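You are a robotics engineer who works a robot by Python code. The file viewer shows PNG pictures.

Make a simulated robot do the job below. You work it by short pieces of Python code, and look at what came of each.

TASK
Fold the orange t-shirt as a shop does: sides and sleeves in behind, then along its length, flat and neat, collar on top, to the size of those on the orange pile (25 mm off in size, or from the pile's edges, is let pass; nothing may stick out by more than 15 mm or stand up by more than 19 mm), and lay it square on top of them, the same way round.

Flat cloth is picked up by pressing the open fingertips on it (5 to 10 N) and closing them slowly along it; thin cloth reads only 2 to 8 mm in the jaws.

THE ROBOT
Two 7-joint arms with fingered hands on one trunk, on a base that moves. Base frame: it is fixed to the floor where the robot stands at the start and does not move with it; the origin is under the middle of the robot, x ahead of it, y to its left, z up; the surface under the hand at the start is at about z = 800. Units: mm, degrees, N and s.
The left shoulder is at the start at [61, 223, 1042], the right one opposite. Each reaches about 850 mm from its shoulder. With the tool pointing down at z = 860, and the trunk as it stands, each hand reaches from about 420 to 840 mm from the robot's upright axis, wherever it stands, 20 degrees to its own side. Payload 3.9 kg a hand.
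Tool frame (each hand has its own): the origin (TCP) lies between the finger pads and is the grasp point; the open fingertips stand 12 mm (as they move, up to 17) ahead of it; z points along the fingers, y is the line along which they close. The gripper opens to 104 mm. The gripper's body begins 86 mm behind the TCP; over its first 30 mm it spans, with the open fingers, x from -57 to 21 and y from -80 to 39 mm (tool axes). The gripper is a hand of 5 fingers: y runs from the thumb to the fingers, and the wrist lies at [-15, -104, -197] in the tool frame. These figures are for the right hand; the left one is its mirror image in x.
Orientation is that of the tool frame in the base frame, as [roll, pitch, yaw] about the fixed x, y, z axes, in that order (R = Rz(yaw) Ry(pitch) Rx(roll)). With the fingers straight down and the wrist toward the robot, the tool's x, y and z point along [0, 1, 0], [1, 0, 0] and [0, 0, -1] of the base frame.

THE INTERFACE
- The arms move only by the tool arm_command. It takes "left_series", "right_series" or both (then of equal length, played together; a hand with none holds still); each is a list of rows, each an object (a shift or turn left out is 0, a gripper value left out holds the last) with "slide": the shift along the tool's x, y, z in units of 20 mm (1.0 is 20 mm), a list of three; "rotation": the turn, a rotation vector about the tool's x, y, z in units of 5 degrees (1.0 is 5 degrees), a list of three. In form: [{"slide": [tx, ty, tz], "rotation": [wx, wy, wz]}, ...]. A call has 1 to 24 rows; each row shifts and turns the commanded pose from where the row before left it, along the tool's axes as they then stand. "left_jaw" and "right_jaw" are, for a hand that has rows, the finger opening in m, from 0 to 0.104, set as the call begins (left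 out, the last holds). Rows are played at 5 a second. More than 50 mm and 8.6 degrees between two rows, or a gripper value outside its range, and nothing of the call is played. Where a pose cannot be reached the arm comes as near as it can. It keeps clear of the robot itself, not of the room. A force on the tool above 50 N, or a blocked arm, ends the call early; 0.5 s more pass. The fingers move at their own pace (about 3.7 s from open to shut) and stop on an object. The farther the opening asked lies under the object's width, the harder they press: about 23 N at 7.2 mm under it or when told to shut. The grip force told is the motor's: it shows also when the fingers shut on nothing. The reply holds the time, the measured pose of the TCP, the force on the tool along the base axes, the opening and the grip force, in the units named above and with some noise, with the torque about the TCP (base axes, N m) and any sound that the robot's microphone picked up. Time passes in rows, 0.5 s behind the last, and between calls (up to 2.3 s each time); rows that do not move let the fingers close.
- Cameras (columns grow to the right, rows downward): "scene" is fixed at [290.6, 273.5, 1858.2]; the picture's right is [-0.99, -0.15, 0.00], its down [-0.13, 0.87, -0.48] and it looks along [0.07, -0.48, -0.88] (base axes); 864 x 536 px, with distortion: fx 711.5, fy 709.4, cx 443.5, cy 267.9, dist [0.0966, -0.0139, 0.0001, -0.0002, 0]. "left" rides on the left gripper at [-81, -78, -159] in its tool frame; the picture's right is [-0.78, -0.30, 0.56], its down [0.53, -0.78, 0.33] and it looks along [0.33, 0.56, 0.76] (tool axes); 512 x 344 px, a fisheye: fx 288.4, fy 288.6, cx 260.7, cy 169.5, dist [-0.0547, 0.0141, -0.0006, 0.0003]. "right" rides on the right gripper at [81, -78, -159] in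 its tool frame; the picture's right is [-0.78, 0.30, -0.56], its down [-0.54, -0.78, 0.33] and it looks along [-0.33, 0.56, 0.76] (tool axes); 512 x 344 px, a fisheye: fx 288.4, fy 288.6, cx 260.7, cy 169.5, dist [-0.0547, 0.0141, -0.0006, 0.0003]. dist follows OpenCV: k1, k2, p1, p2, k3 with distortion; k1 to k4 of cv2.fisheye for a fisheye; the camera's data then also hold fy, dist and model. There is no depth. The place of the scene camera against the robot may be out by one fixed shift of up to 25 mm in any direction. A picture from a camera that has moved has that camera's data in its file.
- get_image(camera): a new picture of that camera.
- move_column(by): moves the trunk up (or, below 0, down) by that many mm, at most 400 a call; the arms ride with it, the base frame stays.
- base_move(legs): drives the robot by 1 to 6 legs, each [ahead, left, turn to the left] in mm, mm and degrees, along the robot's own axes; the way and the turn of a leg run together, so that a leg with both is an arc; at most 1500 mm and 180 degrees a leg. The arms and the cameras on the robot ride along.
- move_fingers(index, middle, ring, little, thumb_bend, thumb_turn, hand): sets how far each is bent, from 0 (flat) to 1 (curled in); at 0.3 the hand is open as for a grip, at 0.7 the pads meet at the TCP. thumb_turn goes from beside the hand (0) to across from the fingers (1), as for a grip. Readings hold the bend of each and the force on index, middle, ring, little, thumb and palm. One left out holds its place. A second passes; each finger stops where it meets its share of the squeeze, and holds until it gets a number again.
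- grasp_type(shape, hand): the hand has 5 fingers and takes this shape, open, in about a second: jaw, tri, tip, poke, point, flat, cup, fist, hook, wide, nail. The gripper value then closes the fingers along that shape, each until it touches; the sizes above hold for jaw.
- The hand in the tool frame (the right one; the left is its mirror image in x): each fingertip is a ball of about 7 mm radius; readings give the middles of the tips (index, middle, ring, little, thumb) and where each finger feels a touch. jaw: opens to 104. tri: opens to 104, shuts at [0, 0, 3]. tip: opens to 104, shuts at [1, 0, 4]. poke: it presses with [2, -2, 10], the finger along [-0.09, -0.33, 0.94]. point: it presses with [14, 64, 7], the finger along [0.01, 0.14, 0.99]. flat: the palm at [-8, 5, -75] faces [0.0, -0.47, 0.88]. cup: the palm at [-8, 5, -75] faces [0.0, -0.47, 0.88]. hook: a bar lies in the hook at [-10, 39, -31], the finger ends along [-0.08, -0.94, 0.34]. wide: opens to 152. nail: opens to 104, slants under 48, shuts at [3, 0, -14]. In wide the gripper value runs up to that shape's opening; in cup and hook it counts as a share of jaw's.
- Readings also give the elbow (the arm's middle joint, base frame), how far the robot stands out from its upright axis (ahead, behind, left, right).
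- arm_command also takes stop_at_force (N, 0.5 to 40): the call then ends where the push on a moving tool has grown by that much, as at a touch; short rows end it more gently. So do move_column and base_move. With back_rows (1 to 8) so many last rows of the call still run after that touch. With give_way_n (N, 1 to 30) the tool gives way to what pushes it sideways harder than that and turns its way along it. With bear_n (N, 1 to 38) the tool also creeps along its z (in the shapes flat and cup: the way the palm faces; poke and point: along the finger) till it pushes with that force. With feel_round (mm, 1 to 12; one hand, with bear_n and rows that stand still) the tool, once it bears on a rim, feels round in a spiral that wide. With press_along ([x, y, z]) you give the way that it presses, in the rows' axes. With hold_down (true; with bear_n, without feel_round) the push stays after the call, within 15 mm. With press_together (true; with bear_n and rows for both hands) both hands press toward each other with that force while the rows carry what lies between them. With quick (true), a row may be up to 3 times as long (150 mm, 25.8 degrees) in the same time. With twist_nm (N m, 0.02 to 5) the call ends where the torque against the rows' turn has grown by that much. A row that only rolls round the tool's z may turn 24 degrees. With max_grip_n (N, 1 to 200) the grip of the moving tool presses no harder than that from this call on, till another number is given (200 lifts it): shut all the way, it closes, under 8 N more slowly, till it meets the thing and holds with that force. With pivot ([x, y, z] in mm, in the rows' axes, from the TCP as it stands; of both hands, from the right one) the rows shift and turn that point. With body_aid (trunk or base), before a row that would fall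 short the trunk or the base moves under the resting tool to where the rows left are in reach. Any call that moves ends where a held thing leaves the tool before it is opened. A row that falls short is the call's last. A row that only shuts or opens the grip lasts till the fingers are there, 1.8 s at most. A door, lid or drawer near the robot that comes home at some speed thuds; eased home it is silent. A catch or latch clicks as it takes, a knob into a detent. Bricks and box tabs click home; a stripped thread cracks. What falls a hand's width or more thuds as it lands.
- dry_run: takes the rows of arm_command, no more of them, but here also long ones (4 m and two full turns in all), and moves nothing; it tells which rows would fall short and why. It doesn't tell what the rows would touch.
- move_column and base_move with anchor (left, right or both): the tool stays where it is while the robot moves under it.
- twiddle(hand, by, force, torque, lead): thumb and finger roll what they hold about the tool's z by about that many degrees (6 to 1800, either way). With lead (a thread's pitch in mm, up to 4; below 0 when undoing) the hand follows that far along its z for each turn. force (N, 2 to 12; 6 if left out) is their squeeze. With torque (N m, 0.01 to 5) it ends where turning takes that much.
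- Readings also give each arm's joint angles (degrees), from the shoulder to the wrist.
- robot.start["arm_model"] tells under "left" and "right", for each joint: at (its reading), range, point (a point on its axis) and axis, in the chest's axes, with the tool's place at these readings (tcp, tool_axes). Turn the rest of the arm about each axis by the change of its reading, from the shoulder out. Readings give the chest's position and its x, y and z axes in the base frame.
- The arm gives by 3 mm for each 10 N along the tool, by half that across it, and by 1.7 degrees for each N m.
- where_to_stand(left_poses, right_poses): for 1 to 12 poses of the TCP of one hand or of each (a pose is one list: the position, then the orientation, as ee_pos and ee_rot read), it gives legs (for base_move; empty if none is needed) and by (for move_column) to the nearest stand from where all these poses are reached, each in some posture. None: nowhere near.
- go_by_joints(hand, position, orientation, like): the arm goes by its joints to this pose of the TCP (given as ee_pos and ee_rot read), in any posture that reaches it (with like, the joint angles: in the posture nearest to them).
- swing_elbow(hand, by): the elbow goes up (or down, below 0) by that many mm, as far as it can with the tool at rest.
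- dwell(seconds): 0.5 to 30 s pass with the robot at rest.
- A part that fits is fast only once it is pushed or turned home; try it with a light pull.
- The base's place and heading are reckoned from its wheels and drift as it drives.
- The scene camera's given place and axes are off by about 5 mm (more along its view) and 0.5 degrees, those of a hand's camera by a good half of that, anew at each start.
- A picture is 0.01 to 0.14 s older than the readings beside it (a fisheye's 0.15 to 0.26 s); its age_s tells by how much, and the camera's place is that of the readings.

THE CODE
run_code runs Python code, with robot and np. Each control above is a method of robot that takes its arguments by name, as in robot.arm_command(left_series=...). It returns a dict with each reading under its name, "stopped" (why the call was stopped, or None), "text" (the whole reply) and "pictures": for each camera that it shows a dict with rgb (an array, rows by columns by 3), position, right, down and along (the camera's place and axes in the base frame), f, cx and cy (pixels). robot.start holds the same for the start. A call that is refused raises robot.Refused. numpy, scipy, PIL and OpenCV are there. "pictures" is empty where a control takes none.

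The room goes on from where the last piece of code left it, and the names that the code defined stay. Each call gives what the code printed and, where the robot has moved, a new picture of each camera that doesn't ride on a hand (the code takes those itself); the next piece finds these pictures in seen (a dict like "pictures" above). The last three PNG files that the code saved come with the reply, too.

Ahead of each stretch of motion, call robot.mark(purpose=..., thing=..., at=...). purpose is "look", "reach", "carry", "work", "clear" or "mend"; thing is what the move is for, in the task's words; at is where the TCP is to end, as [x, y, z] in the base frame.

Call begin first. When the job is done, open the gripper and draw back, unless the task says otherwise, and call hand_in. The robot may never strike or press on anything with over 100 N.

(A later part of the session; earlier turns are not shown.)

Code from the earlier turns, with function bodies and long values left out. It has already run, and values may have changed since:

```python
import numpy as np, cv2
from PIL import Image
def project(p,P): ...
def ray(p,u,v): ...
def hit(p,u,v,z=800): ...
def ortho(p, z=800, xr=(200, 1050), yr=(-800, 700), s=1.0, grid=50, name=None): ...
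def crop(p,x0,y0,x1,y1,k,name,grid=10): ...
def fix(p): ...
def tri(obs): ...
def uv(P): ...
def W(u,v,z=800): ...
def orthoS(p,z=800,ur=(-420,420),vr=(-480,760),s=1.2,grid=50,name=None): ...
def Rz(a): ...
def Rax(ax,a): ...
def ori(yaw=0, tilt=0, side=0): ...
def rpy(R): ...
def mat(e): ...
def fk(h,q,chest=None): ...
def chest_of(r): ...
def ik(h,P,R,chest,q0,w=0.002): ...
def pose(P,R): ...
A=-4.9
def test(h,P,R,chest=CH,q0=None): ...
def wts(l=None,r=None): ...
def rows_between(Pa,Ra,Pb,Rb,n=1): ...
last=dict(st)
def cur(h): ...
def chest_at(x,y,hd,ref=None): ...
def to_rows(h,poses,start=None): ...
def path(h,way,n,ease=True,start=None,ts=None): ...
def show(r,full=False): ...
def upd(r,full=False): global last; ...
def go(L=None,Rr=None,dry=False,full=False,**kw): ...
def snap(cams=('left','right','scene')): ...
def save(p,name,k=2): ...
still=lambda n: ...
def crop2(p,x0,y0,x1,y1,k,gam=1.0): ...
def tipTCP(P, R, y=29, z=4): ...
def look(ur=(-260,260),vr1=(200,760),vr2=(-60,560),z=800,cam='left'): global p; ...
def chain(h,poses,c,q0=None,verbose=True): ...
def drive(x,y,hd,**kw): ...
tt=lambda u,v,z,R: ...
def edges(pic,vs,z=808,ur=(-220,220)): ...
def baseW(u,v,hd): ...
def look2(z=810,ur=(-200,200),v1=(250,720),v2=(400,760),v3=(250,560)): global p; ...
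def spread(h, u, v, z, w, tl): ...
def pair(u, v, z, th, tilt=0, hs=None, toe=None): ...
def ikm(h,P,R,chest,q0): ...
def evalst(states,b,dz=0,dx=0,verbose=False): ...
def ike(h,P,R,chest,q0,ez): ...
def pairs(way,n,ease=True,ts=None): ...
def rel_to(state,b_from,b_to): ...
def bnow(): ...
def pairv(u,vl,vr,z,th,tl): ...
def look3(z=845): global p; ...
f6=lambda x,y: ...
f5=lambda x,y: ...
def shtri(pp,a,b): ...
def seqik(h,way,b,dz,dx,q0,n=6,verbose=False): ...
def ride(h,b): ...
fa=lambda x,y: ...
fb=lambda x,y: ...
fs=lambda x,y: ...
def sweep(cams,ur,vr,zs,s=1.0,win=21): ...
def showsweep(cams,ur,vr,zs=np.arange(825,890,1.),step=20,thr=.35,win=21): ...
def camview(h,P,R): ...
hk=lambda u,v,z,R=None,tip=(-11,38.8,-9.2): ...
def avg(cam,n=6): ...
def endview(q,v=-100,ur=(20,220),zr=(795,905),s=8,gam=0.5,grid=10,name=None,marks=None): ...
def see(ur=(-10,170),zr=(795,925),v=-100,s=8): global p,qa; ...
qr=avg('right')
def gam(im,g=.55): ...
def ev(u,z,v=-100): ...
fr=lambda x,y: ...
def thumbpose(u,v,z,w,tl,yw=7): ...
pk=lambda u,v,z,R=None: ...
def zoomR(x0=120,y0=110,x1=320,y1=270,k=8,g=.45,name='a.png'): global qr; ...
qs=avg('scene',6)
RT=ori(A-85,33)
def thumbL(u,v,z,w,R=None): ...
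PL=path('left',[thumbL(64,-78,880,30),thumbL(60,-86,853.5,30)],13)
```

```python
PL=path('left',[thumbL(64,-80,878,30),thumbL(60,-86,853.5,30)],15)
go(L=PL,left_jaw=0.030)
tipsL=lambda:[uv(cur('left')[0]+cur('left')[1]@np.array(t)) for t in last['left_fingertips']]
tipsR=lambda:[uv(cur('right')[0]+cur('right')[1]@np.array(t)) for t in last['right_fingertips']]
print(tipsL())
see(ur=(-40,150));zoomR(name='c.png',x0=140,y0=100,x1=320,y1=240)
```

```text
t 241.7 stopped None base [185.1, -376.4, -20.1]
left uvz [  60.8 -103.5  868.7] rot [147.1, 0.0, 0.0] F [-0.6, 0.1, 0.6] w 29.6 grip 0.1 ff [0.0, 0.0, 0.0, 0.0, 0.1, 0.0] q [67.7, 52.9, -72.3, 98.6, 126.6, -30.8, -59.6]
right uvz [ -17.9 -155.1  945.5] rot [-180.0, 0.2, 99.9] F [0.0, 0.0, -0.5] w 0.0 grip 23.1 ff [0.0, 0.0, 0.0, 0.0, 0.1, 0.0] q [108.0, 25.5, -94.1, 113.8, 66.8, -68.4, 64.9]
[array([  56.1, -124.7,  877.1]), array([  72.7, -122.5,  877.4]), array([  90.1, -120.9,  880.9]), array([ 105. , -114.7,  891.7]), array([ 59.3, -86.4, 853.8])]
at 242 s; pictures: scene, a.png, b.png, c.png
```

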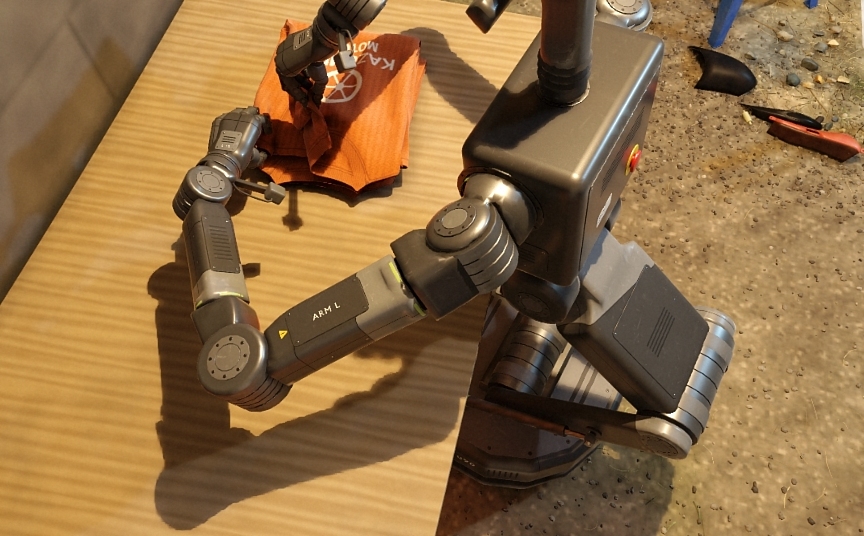

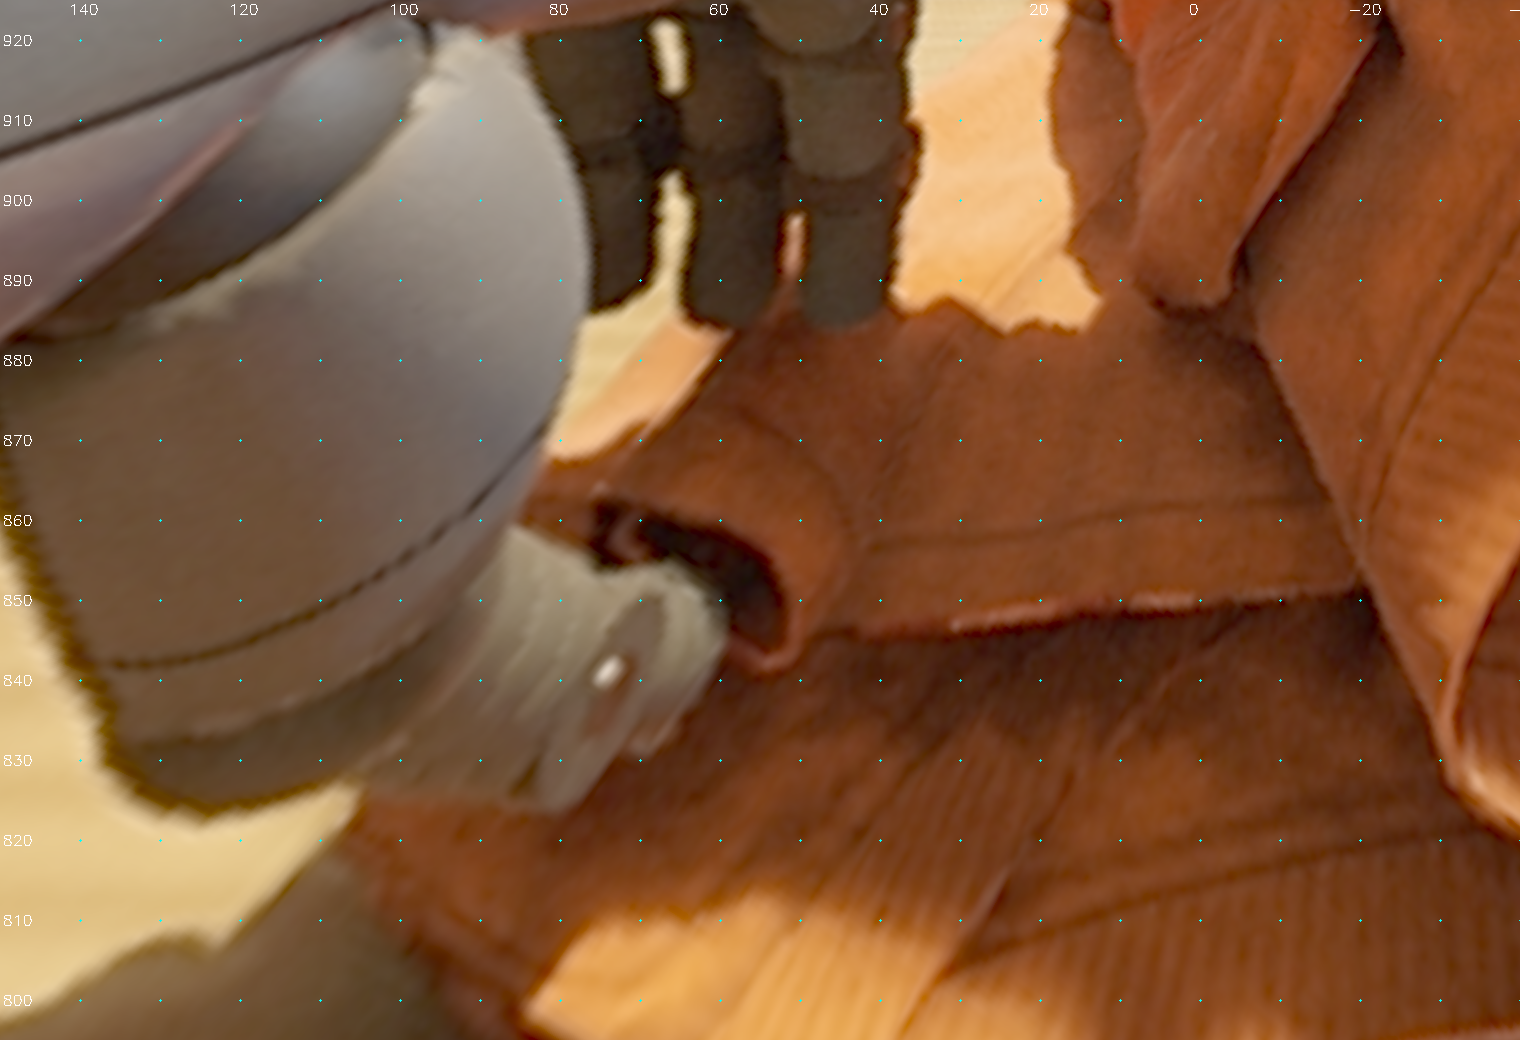

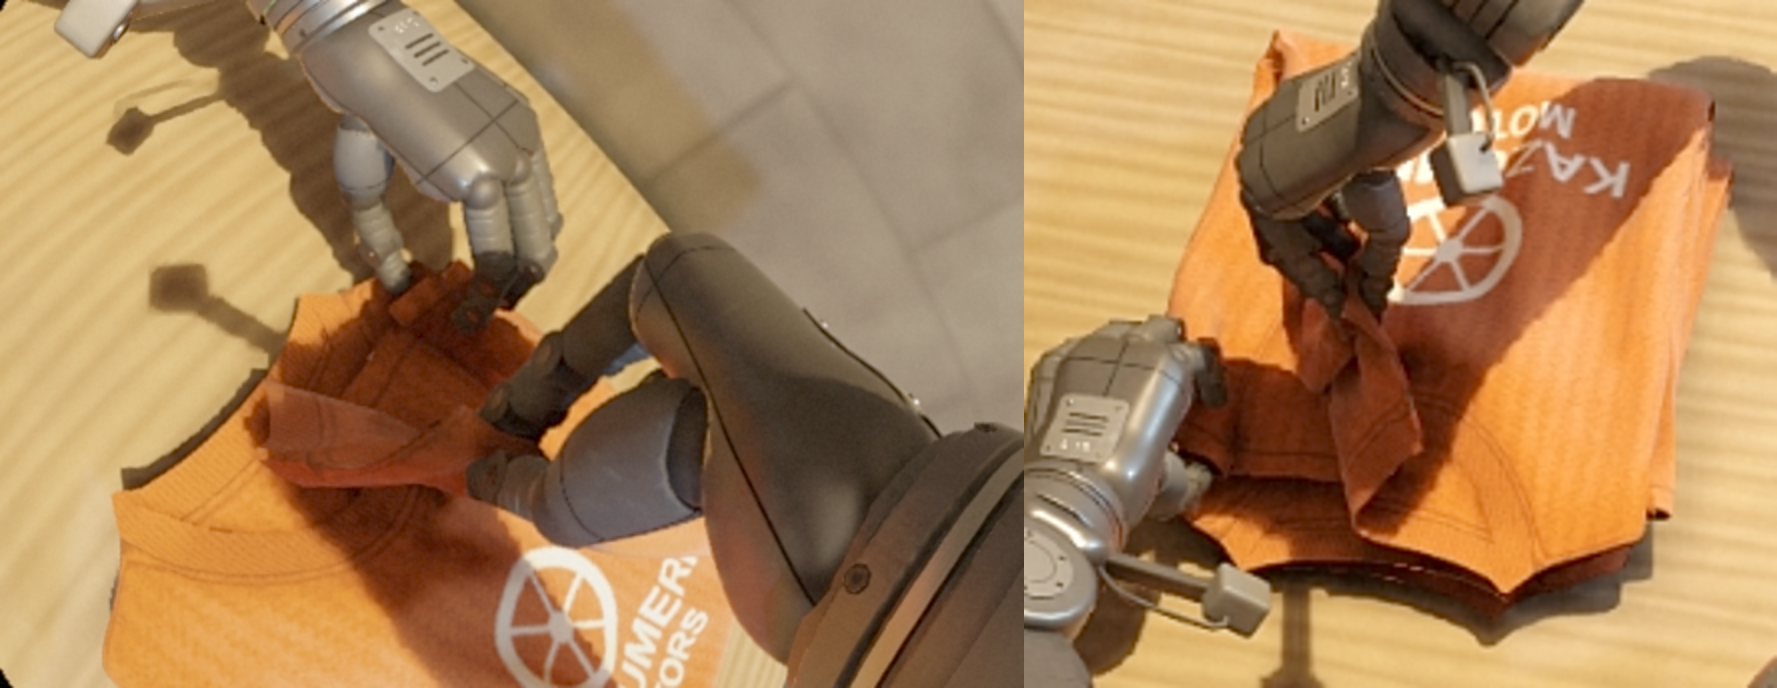

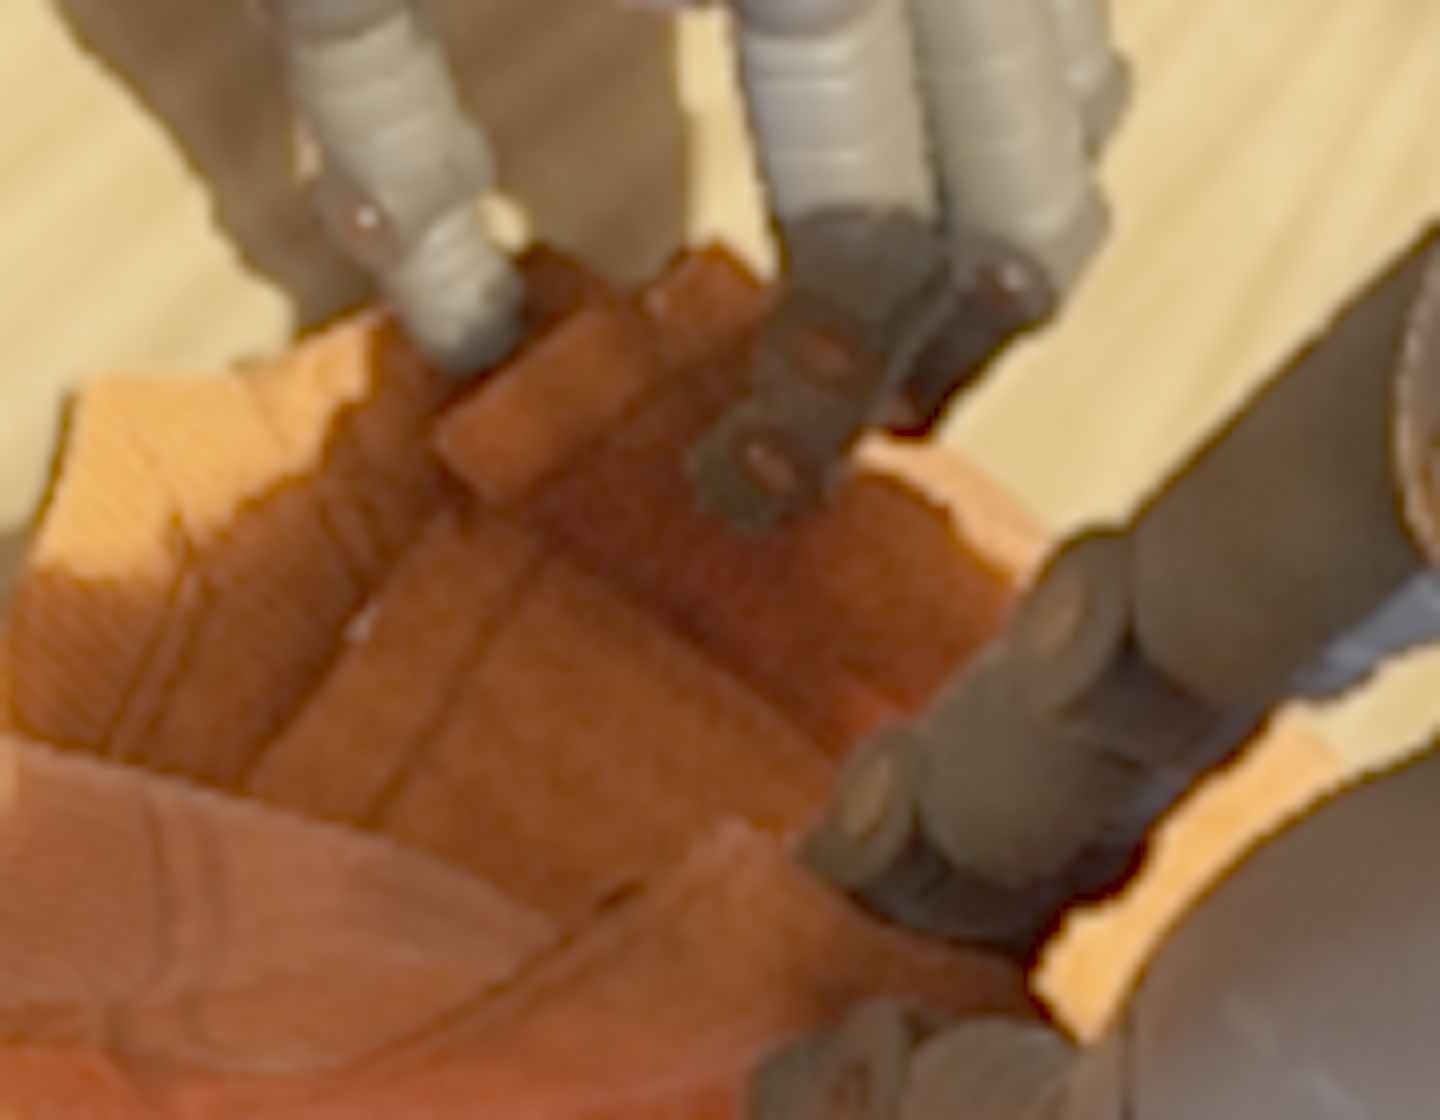

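```python
ws=[28,23,17.5,12,6.5,2,0,0,0]
PL=[thumbL(59,-86-min(i+1,5)*3.4,853,w,ori(A-85,33-min(i+1,4)*2)) for i,w in enumerate(ws)]
go(L=PL,left_jaw=0.0);print(tipsL())
RT2=ori(A-85,33)
P0,_=cur('left');x=uv(P0)
go(L=path('left',[(W(x[0]-14,x[1]+2,x[2]+12),RT2)],4))
see(ur=(-40,150));zoomR(name='c.png',x0=140,y0=100,x1=320,y1=240)
```

```text
t 243.7 stopped None base [185.1, -376.4, -20.1]
left uvz [  59.5 -108.5  859.2] rot [155.0, 0.1, 0.0] F [-0.4, 0.0, 1.5] w 0.0 grip 23.2 ff [0.0, 0.1, 0.1, 0.1, 0.0, 0.1] q [77.0, 51.1, -82.3, 98.5, 117.9, -31.0, -47.5]
right uvz [ -17.9 -155.1  945.4] rot [-180.0, 0.2, 99.9] F [0.2, -0.1, -0.4] w 0.0 grip 23.1 ff [0.1, 0.0, 0.1, 0.1, 0.0, 0.0] q [107.8, 25.4, -94.2, 113.8, 66.7, -68.3, 64.9]
[array([  54.9, -114.2,  857.1]), array([  71.3, -112.2,  857.4]), array([  86.6, -107.6,  858.4]), array([ 102.1, -101.8,  870.3]), array([  57.8, -105.2,  854. ])]
t 245.0 stopped None base [185.1, -376.4, -20.1]
left uvz [  46.2 -106.   871.4] rot [147.0, -0.1, 0.3] F [-0.3, -0.5, 0.2] w 0.0 grip 23.0 ff [0.0, 0.0, 0.0, 0.1, 0.1, 0.0] q [68.5, 54.2, -74.5, 102.1, 125.3, -27.7, -57.3]
right uvz [ -17.9 -155.1  945.5] rot [-180.0, 0.2, 99.9] F [0.3, -0.2, -0.4] w 0.0 grip 23.0 ff [0.0, 0.0, 0.0, 0.1, 0.1, 0.0] q [107.8, 25.4, -94.2, 113.8, 66.7, -68.3, 64.9]
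at 245 s; pictures: scene, a.png, b.png, c.png
```

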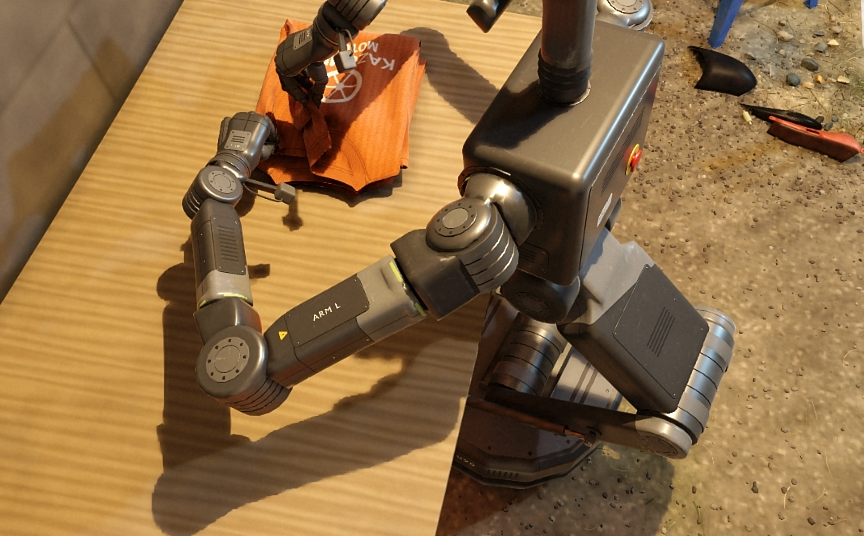

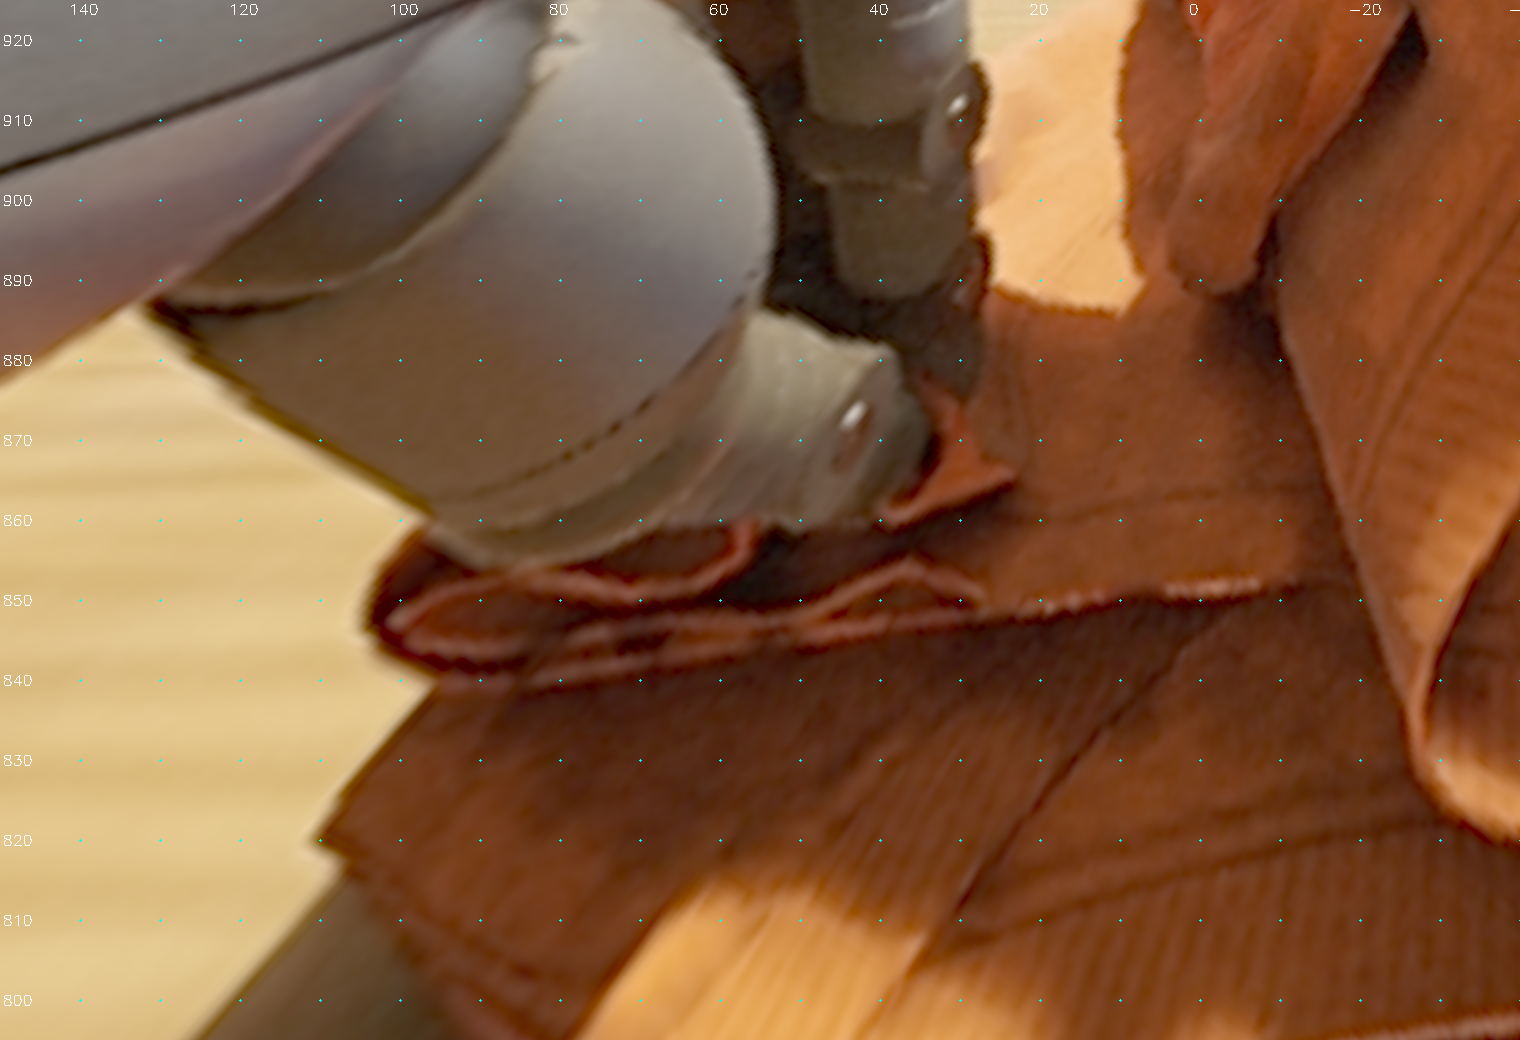

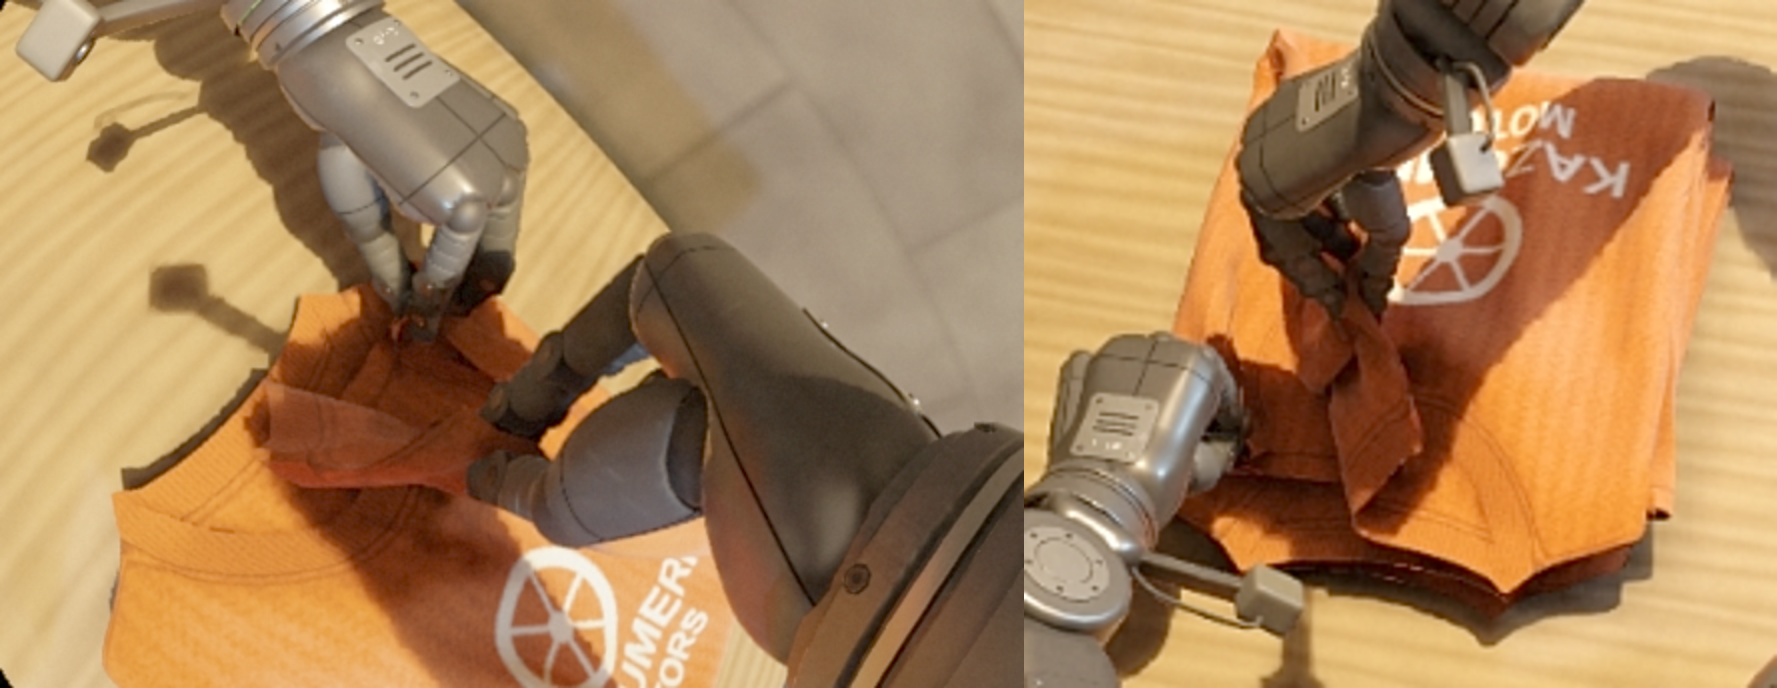

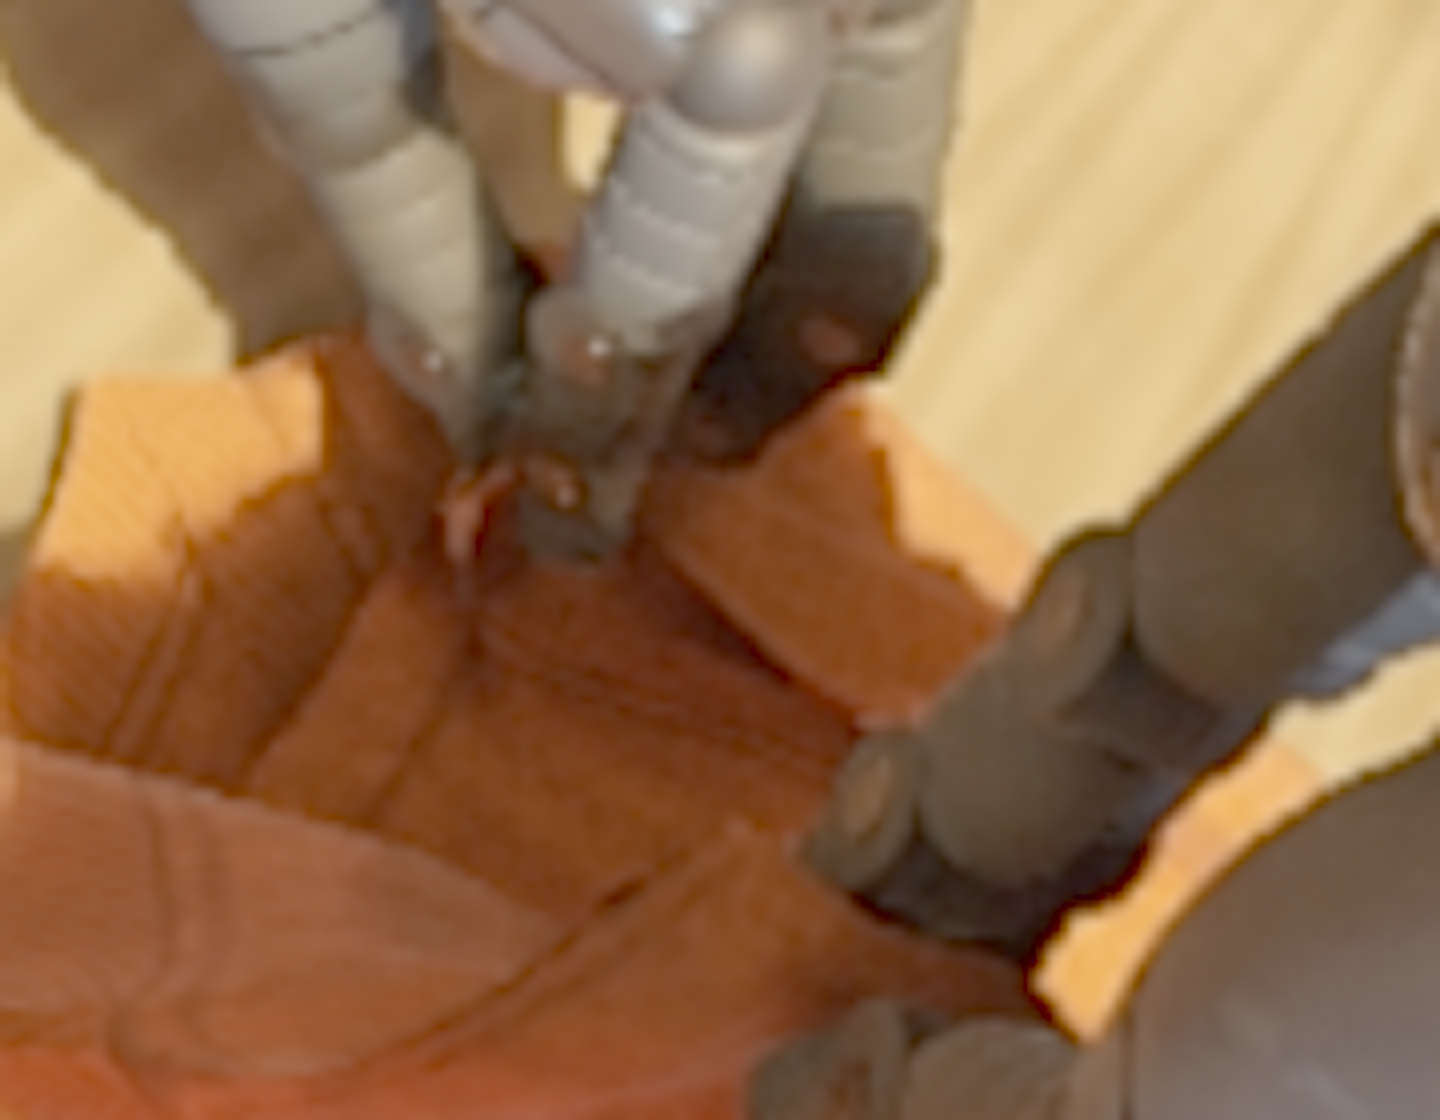

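```python
go(L=path('left',[(W(17,-98,869),RT2)],6))
see(ur=(-60,130));zoomR(name='c.png',x0=140,y0=100,x1=320,y1=240)
```

```text
t 246.7 stopped None base [185.1, -376.4, -20.1]
left uvz [ 17.  -98.4 868.6] rot [147.0, -0.1, 0.3] F [-0.4, -0.8, 0.4] w 0.0 grip 22.4 ff [0.0, 0.1, 0.0, 0.0, 0.0, 0.1] q [67.4, 57.8, -75.8, 108.9, 122.3, -24.1, -54.4]
right uvz [ -17.9 -155.1  945.4] rot [-180.0, 0.2, 99.9] F [0.3, -0.1, -0.2] w 0.0 grip 22.8 ff [0.2, 0.0, 0.1, 0.0, 0.1, 0.0] q [107.8, 25.4, -94.2, 113.8, 66.7, -68.3, 64.9]
at 247 s; pictures: scene, a.png, b.png, c.png
```

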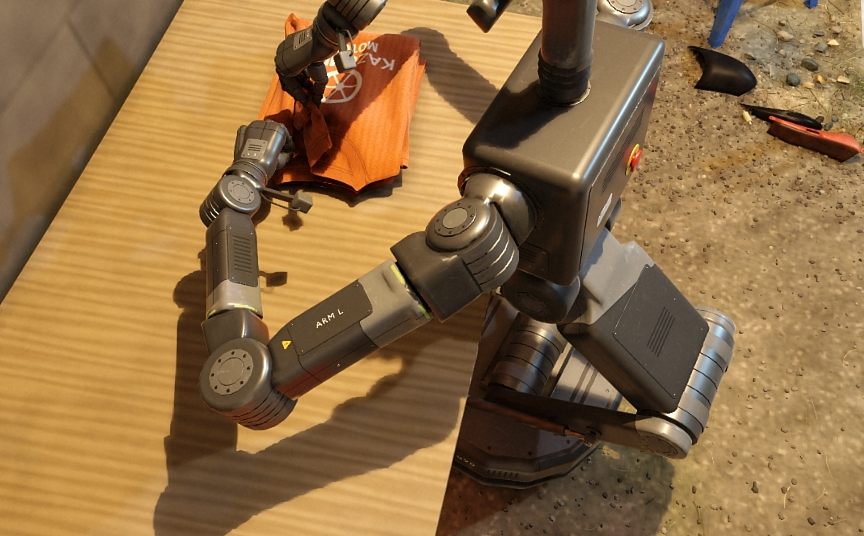

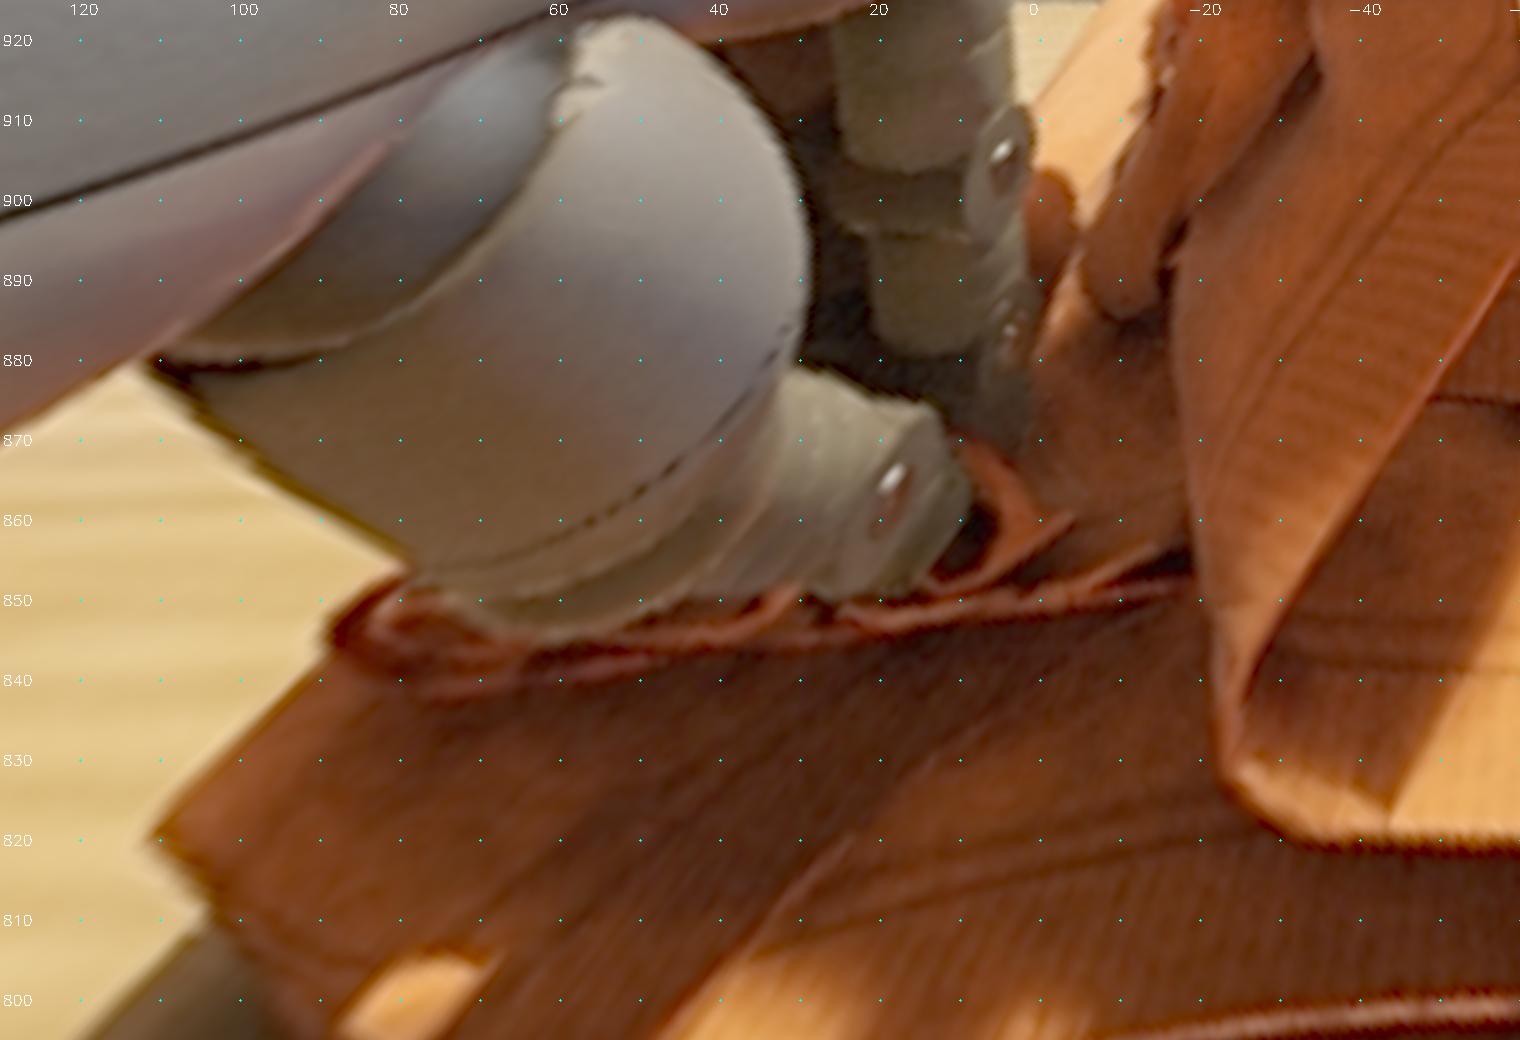

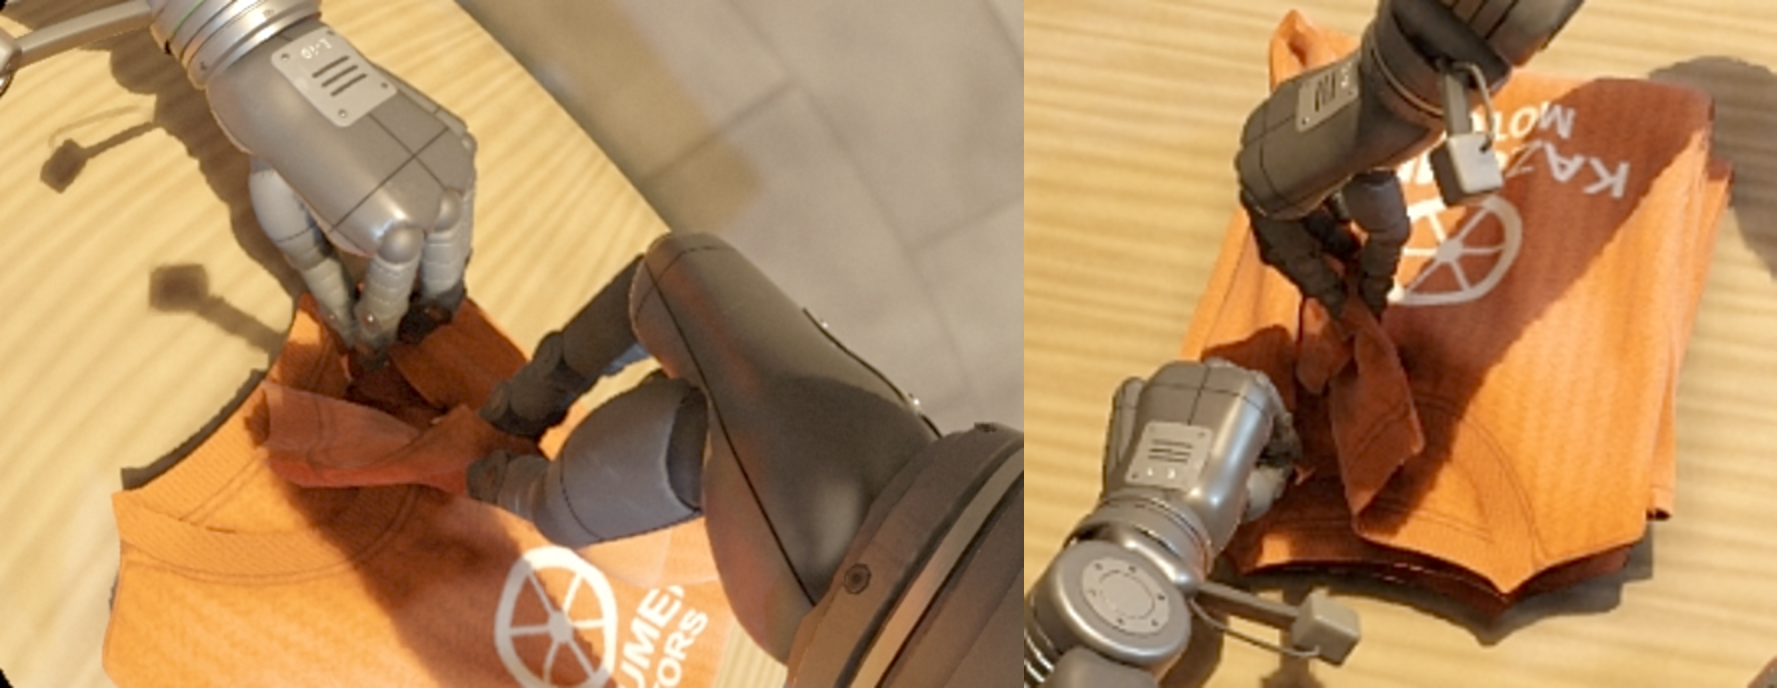

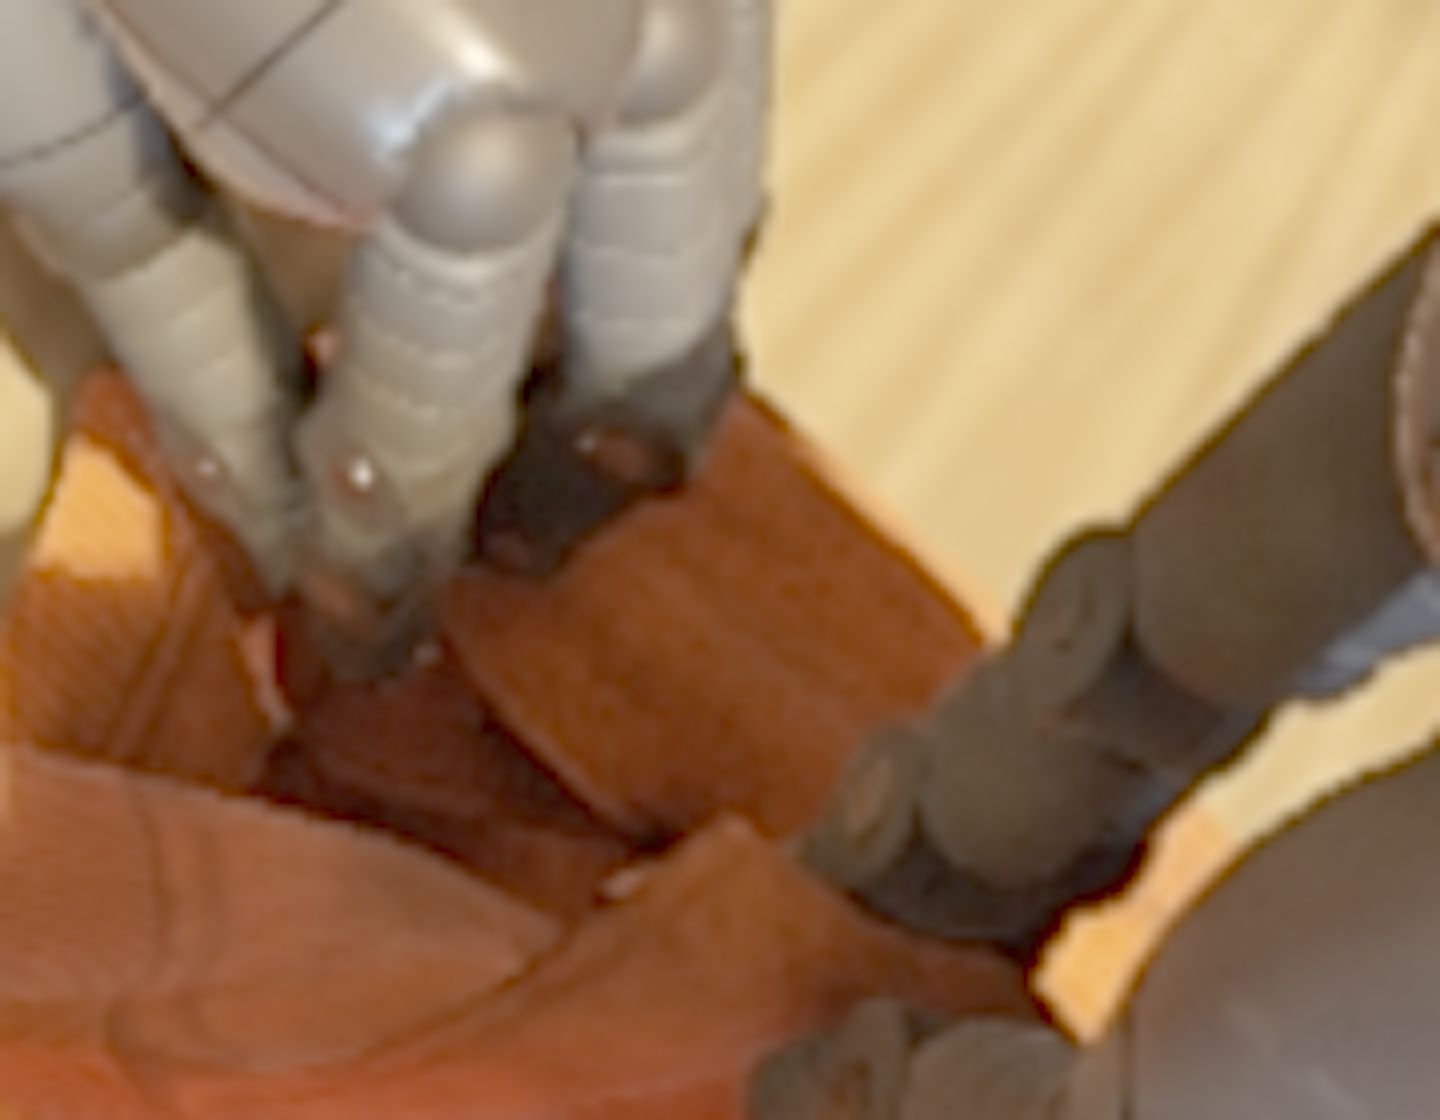

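```python
go(L=path('left',[thumbL(15,-96,853.5,0,ori(A-85,28))],3,ease=False))
ws=[1,6,11,17,22,26,28]
PL=[thumbL(15,-96+i*3.5,853.5+0.3*i,w,ori(A-85,28)) for i,w in enumerate(ws)]
PL+=path('left',[thumbL(40,-45,872,28,ori(A-84,30)),(W(150,-10,872),ori(A-85,33)),(W(195,-15,868),ori(A-88,38))],11,start=PL[-1])
robot.mark(purpose='clear',thing='far flap of the orange t-shirt',at=[float(x) for x in PL[-1][0]])
go(L=PL,dry=True)
go(L=PL,left_jaw=0.028)
see(ur=(-60,140));zoomR(name='c.png',x0=140,y0=100,x1=340,y1=260)
```

```text
t 248.1 stopped None base [185.1, -376.4, -20.1]
left uvz [  15.1 -101.   860. ] rot [152.0, 0.4, -0.1] F [-0.3, -0.4, 1.0] w 0.0 grip 22.6 ff [0.0, 0.0, 0.0, 0.0, 0.0, 0.1] q [74.7, 56.6, -83.6, 108.6, 116.6, -24.6, -46.1]
right uvz [ -18.  -155.2  945.4] rot [-180.0, 0.2, 99.9] F [0.3, -0.2, -0.3] w 0.0 grip 23.1 ff [0.1, 0.1, 0.0, 0.1, 0.0, 0.0] q [107.7, 25.4, -94.3, 113.8, 66.6, -68.2, 64.9]
every row is in reach
left fingertips at the last pose, as now bent (base frame): [[837.0, -396.0, 867.0], [855.0, -395.0, 867.0], [871.0, -392.0, 868.0], [887.0, -387.0, 880.0], [843.0, -388.0, 863.0]]
t 252.2 stopped None base [185.1, -376.4, -20.1]
left uvz [195.1 -15.1 868. ] rot [142.2, -0.2, -3.0] F [-0.9, -0.3, 0.4] w 28.9 grip 0.0 ff [0.0, 0.1, 0.2, 0.0, 0.0, 0.0] q [69.3, 41.5, -61.0, 52.5, 143.2, -65.7, -87.9]
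right uvz [ -18.  -154.9  945.6] rot [-180.0, 0.2, 99.9] F [0.3, -0.5, -0.1] w 0.0 grip 22.8 ff [0.0, 0.0, 0.0, 0.0, 0.1, 0.0] q [107.9, 25.5, -94.2, 113.9, 66.7, -68.4, 65.0]
at 252 s; pictures: scene, a.png, b.png, c.png
```

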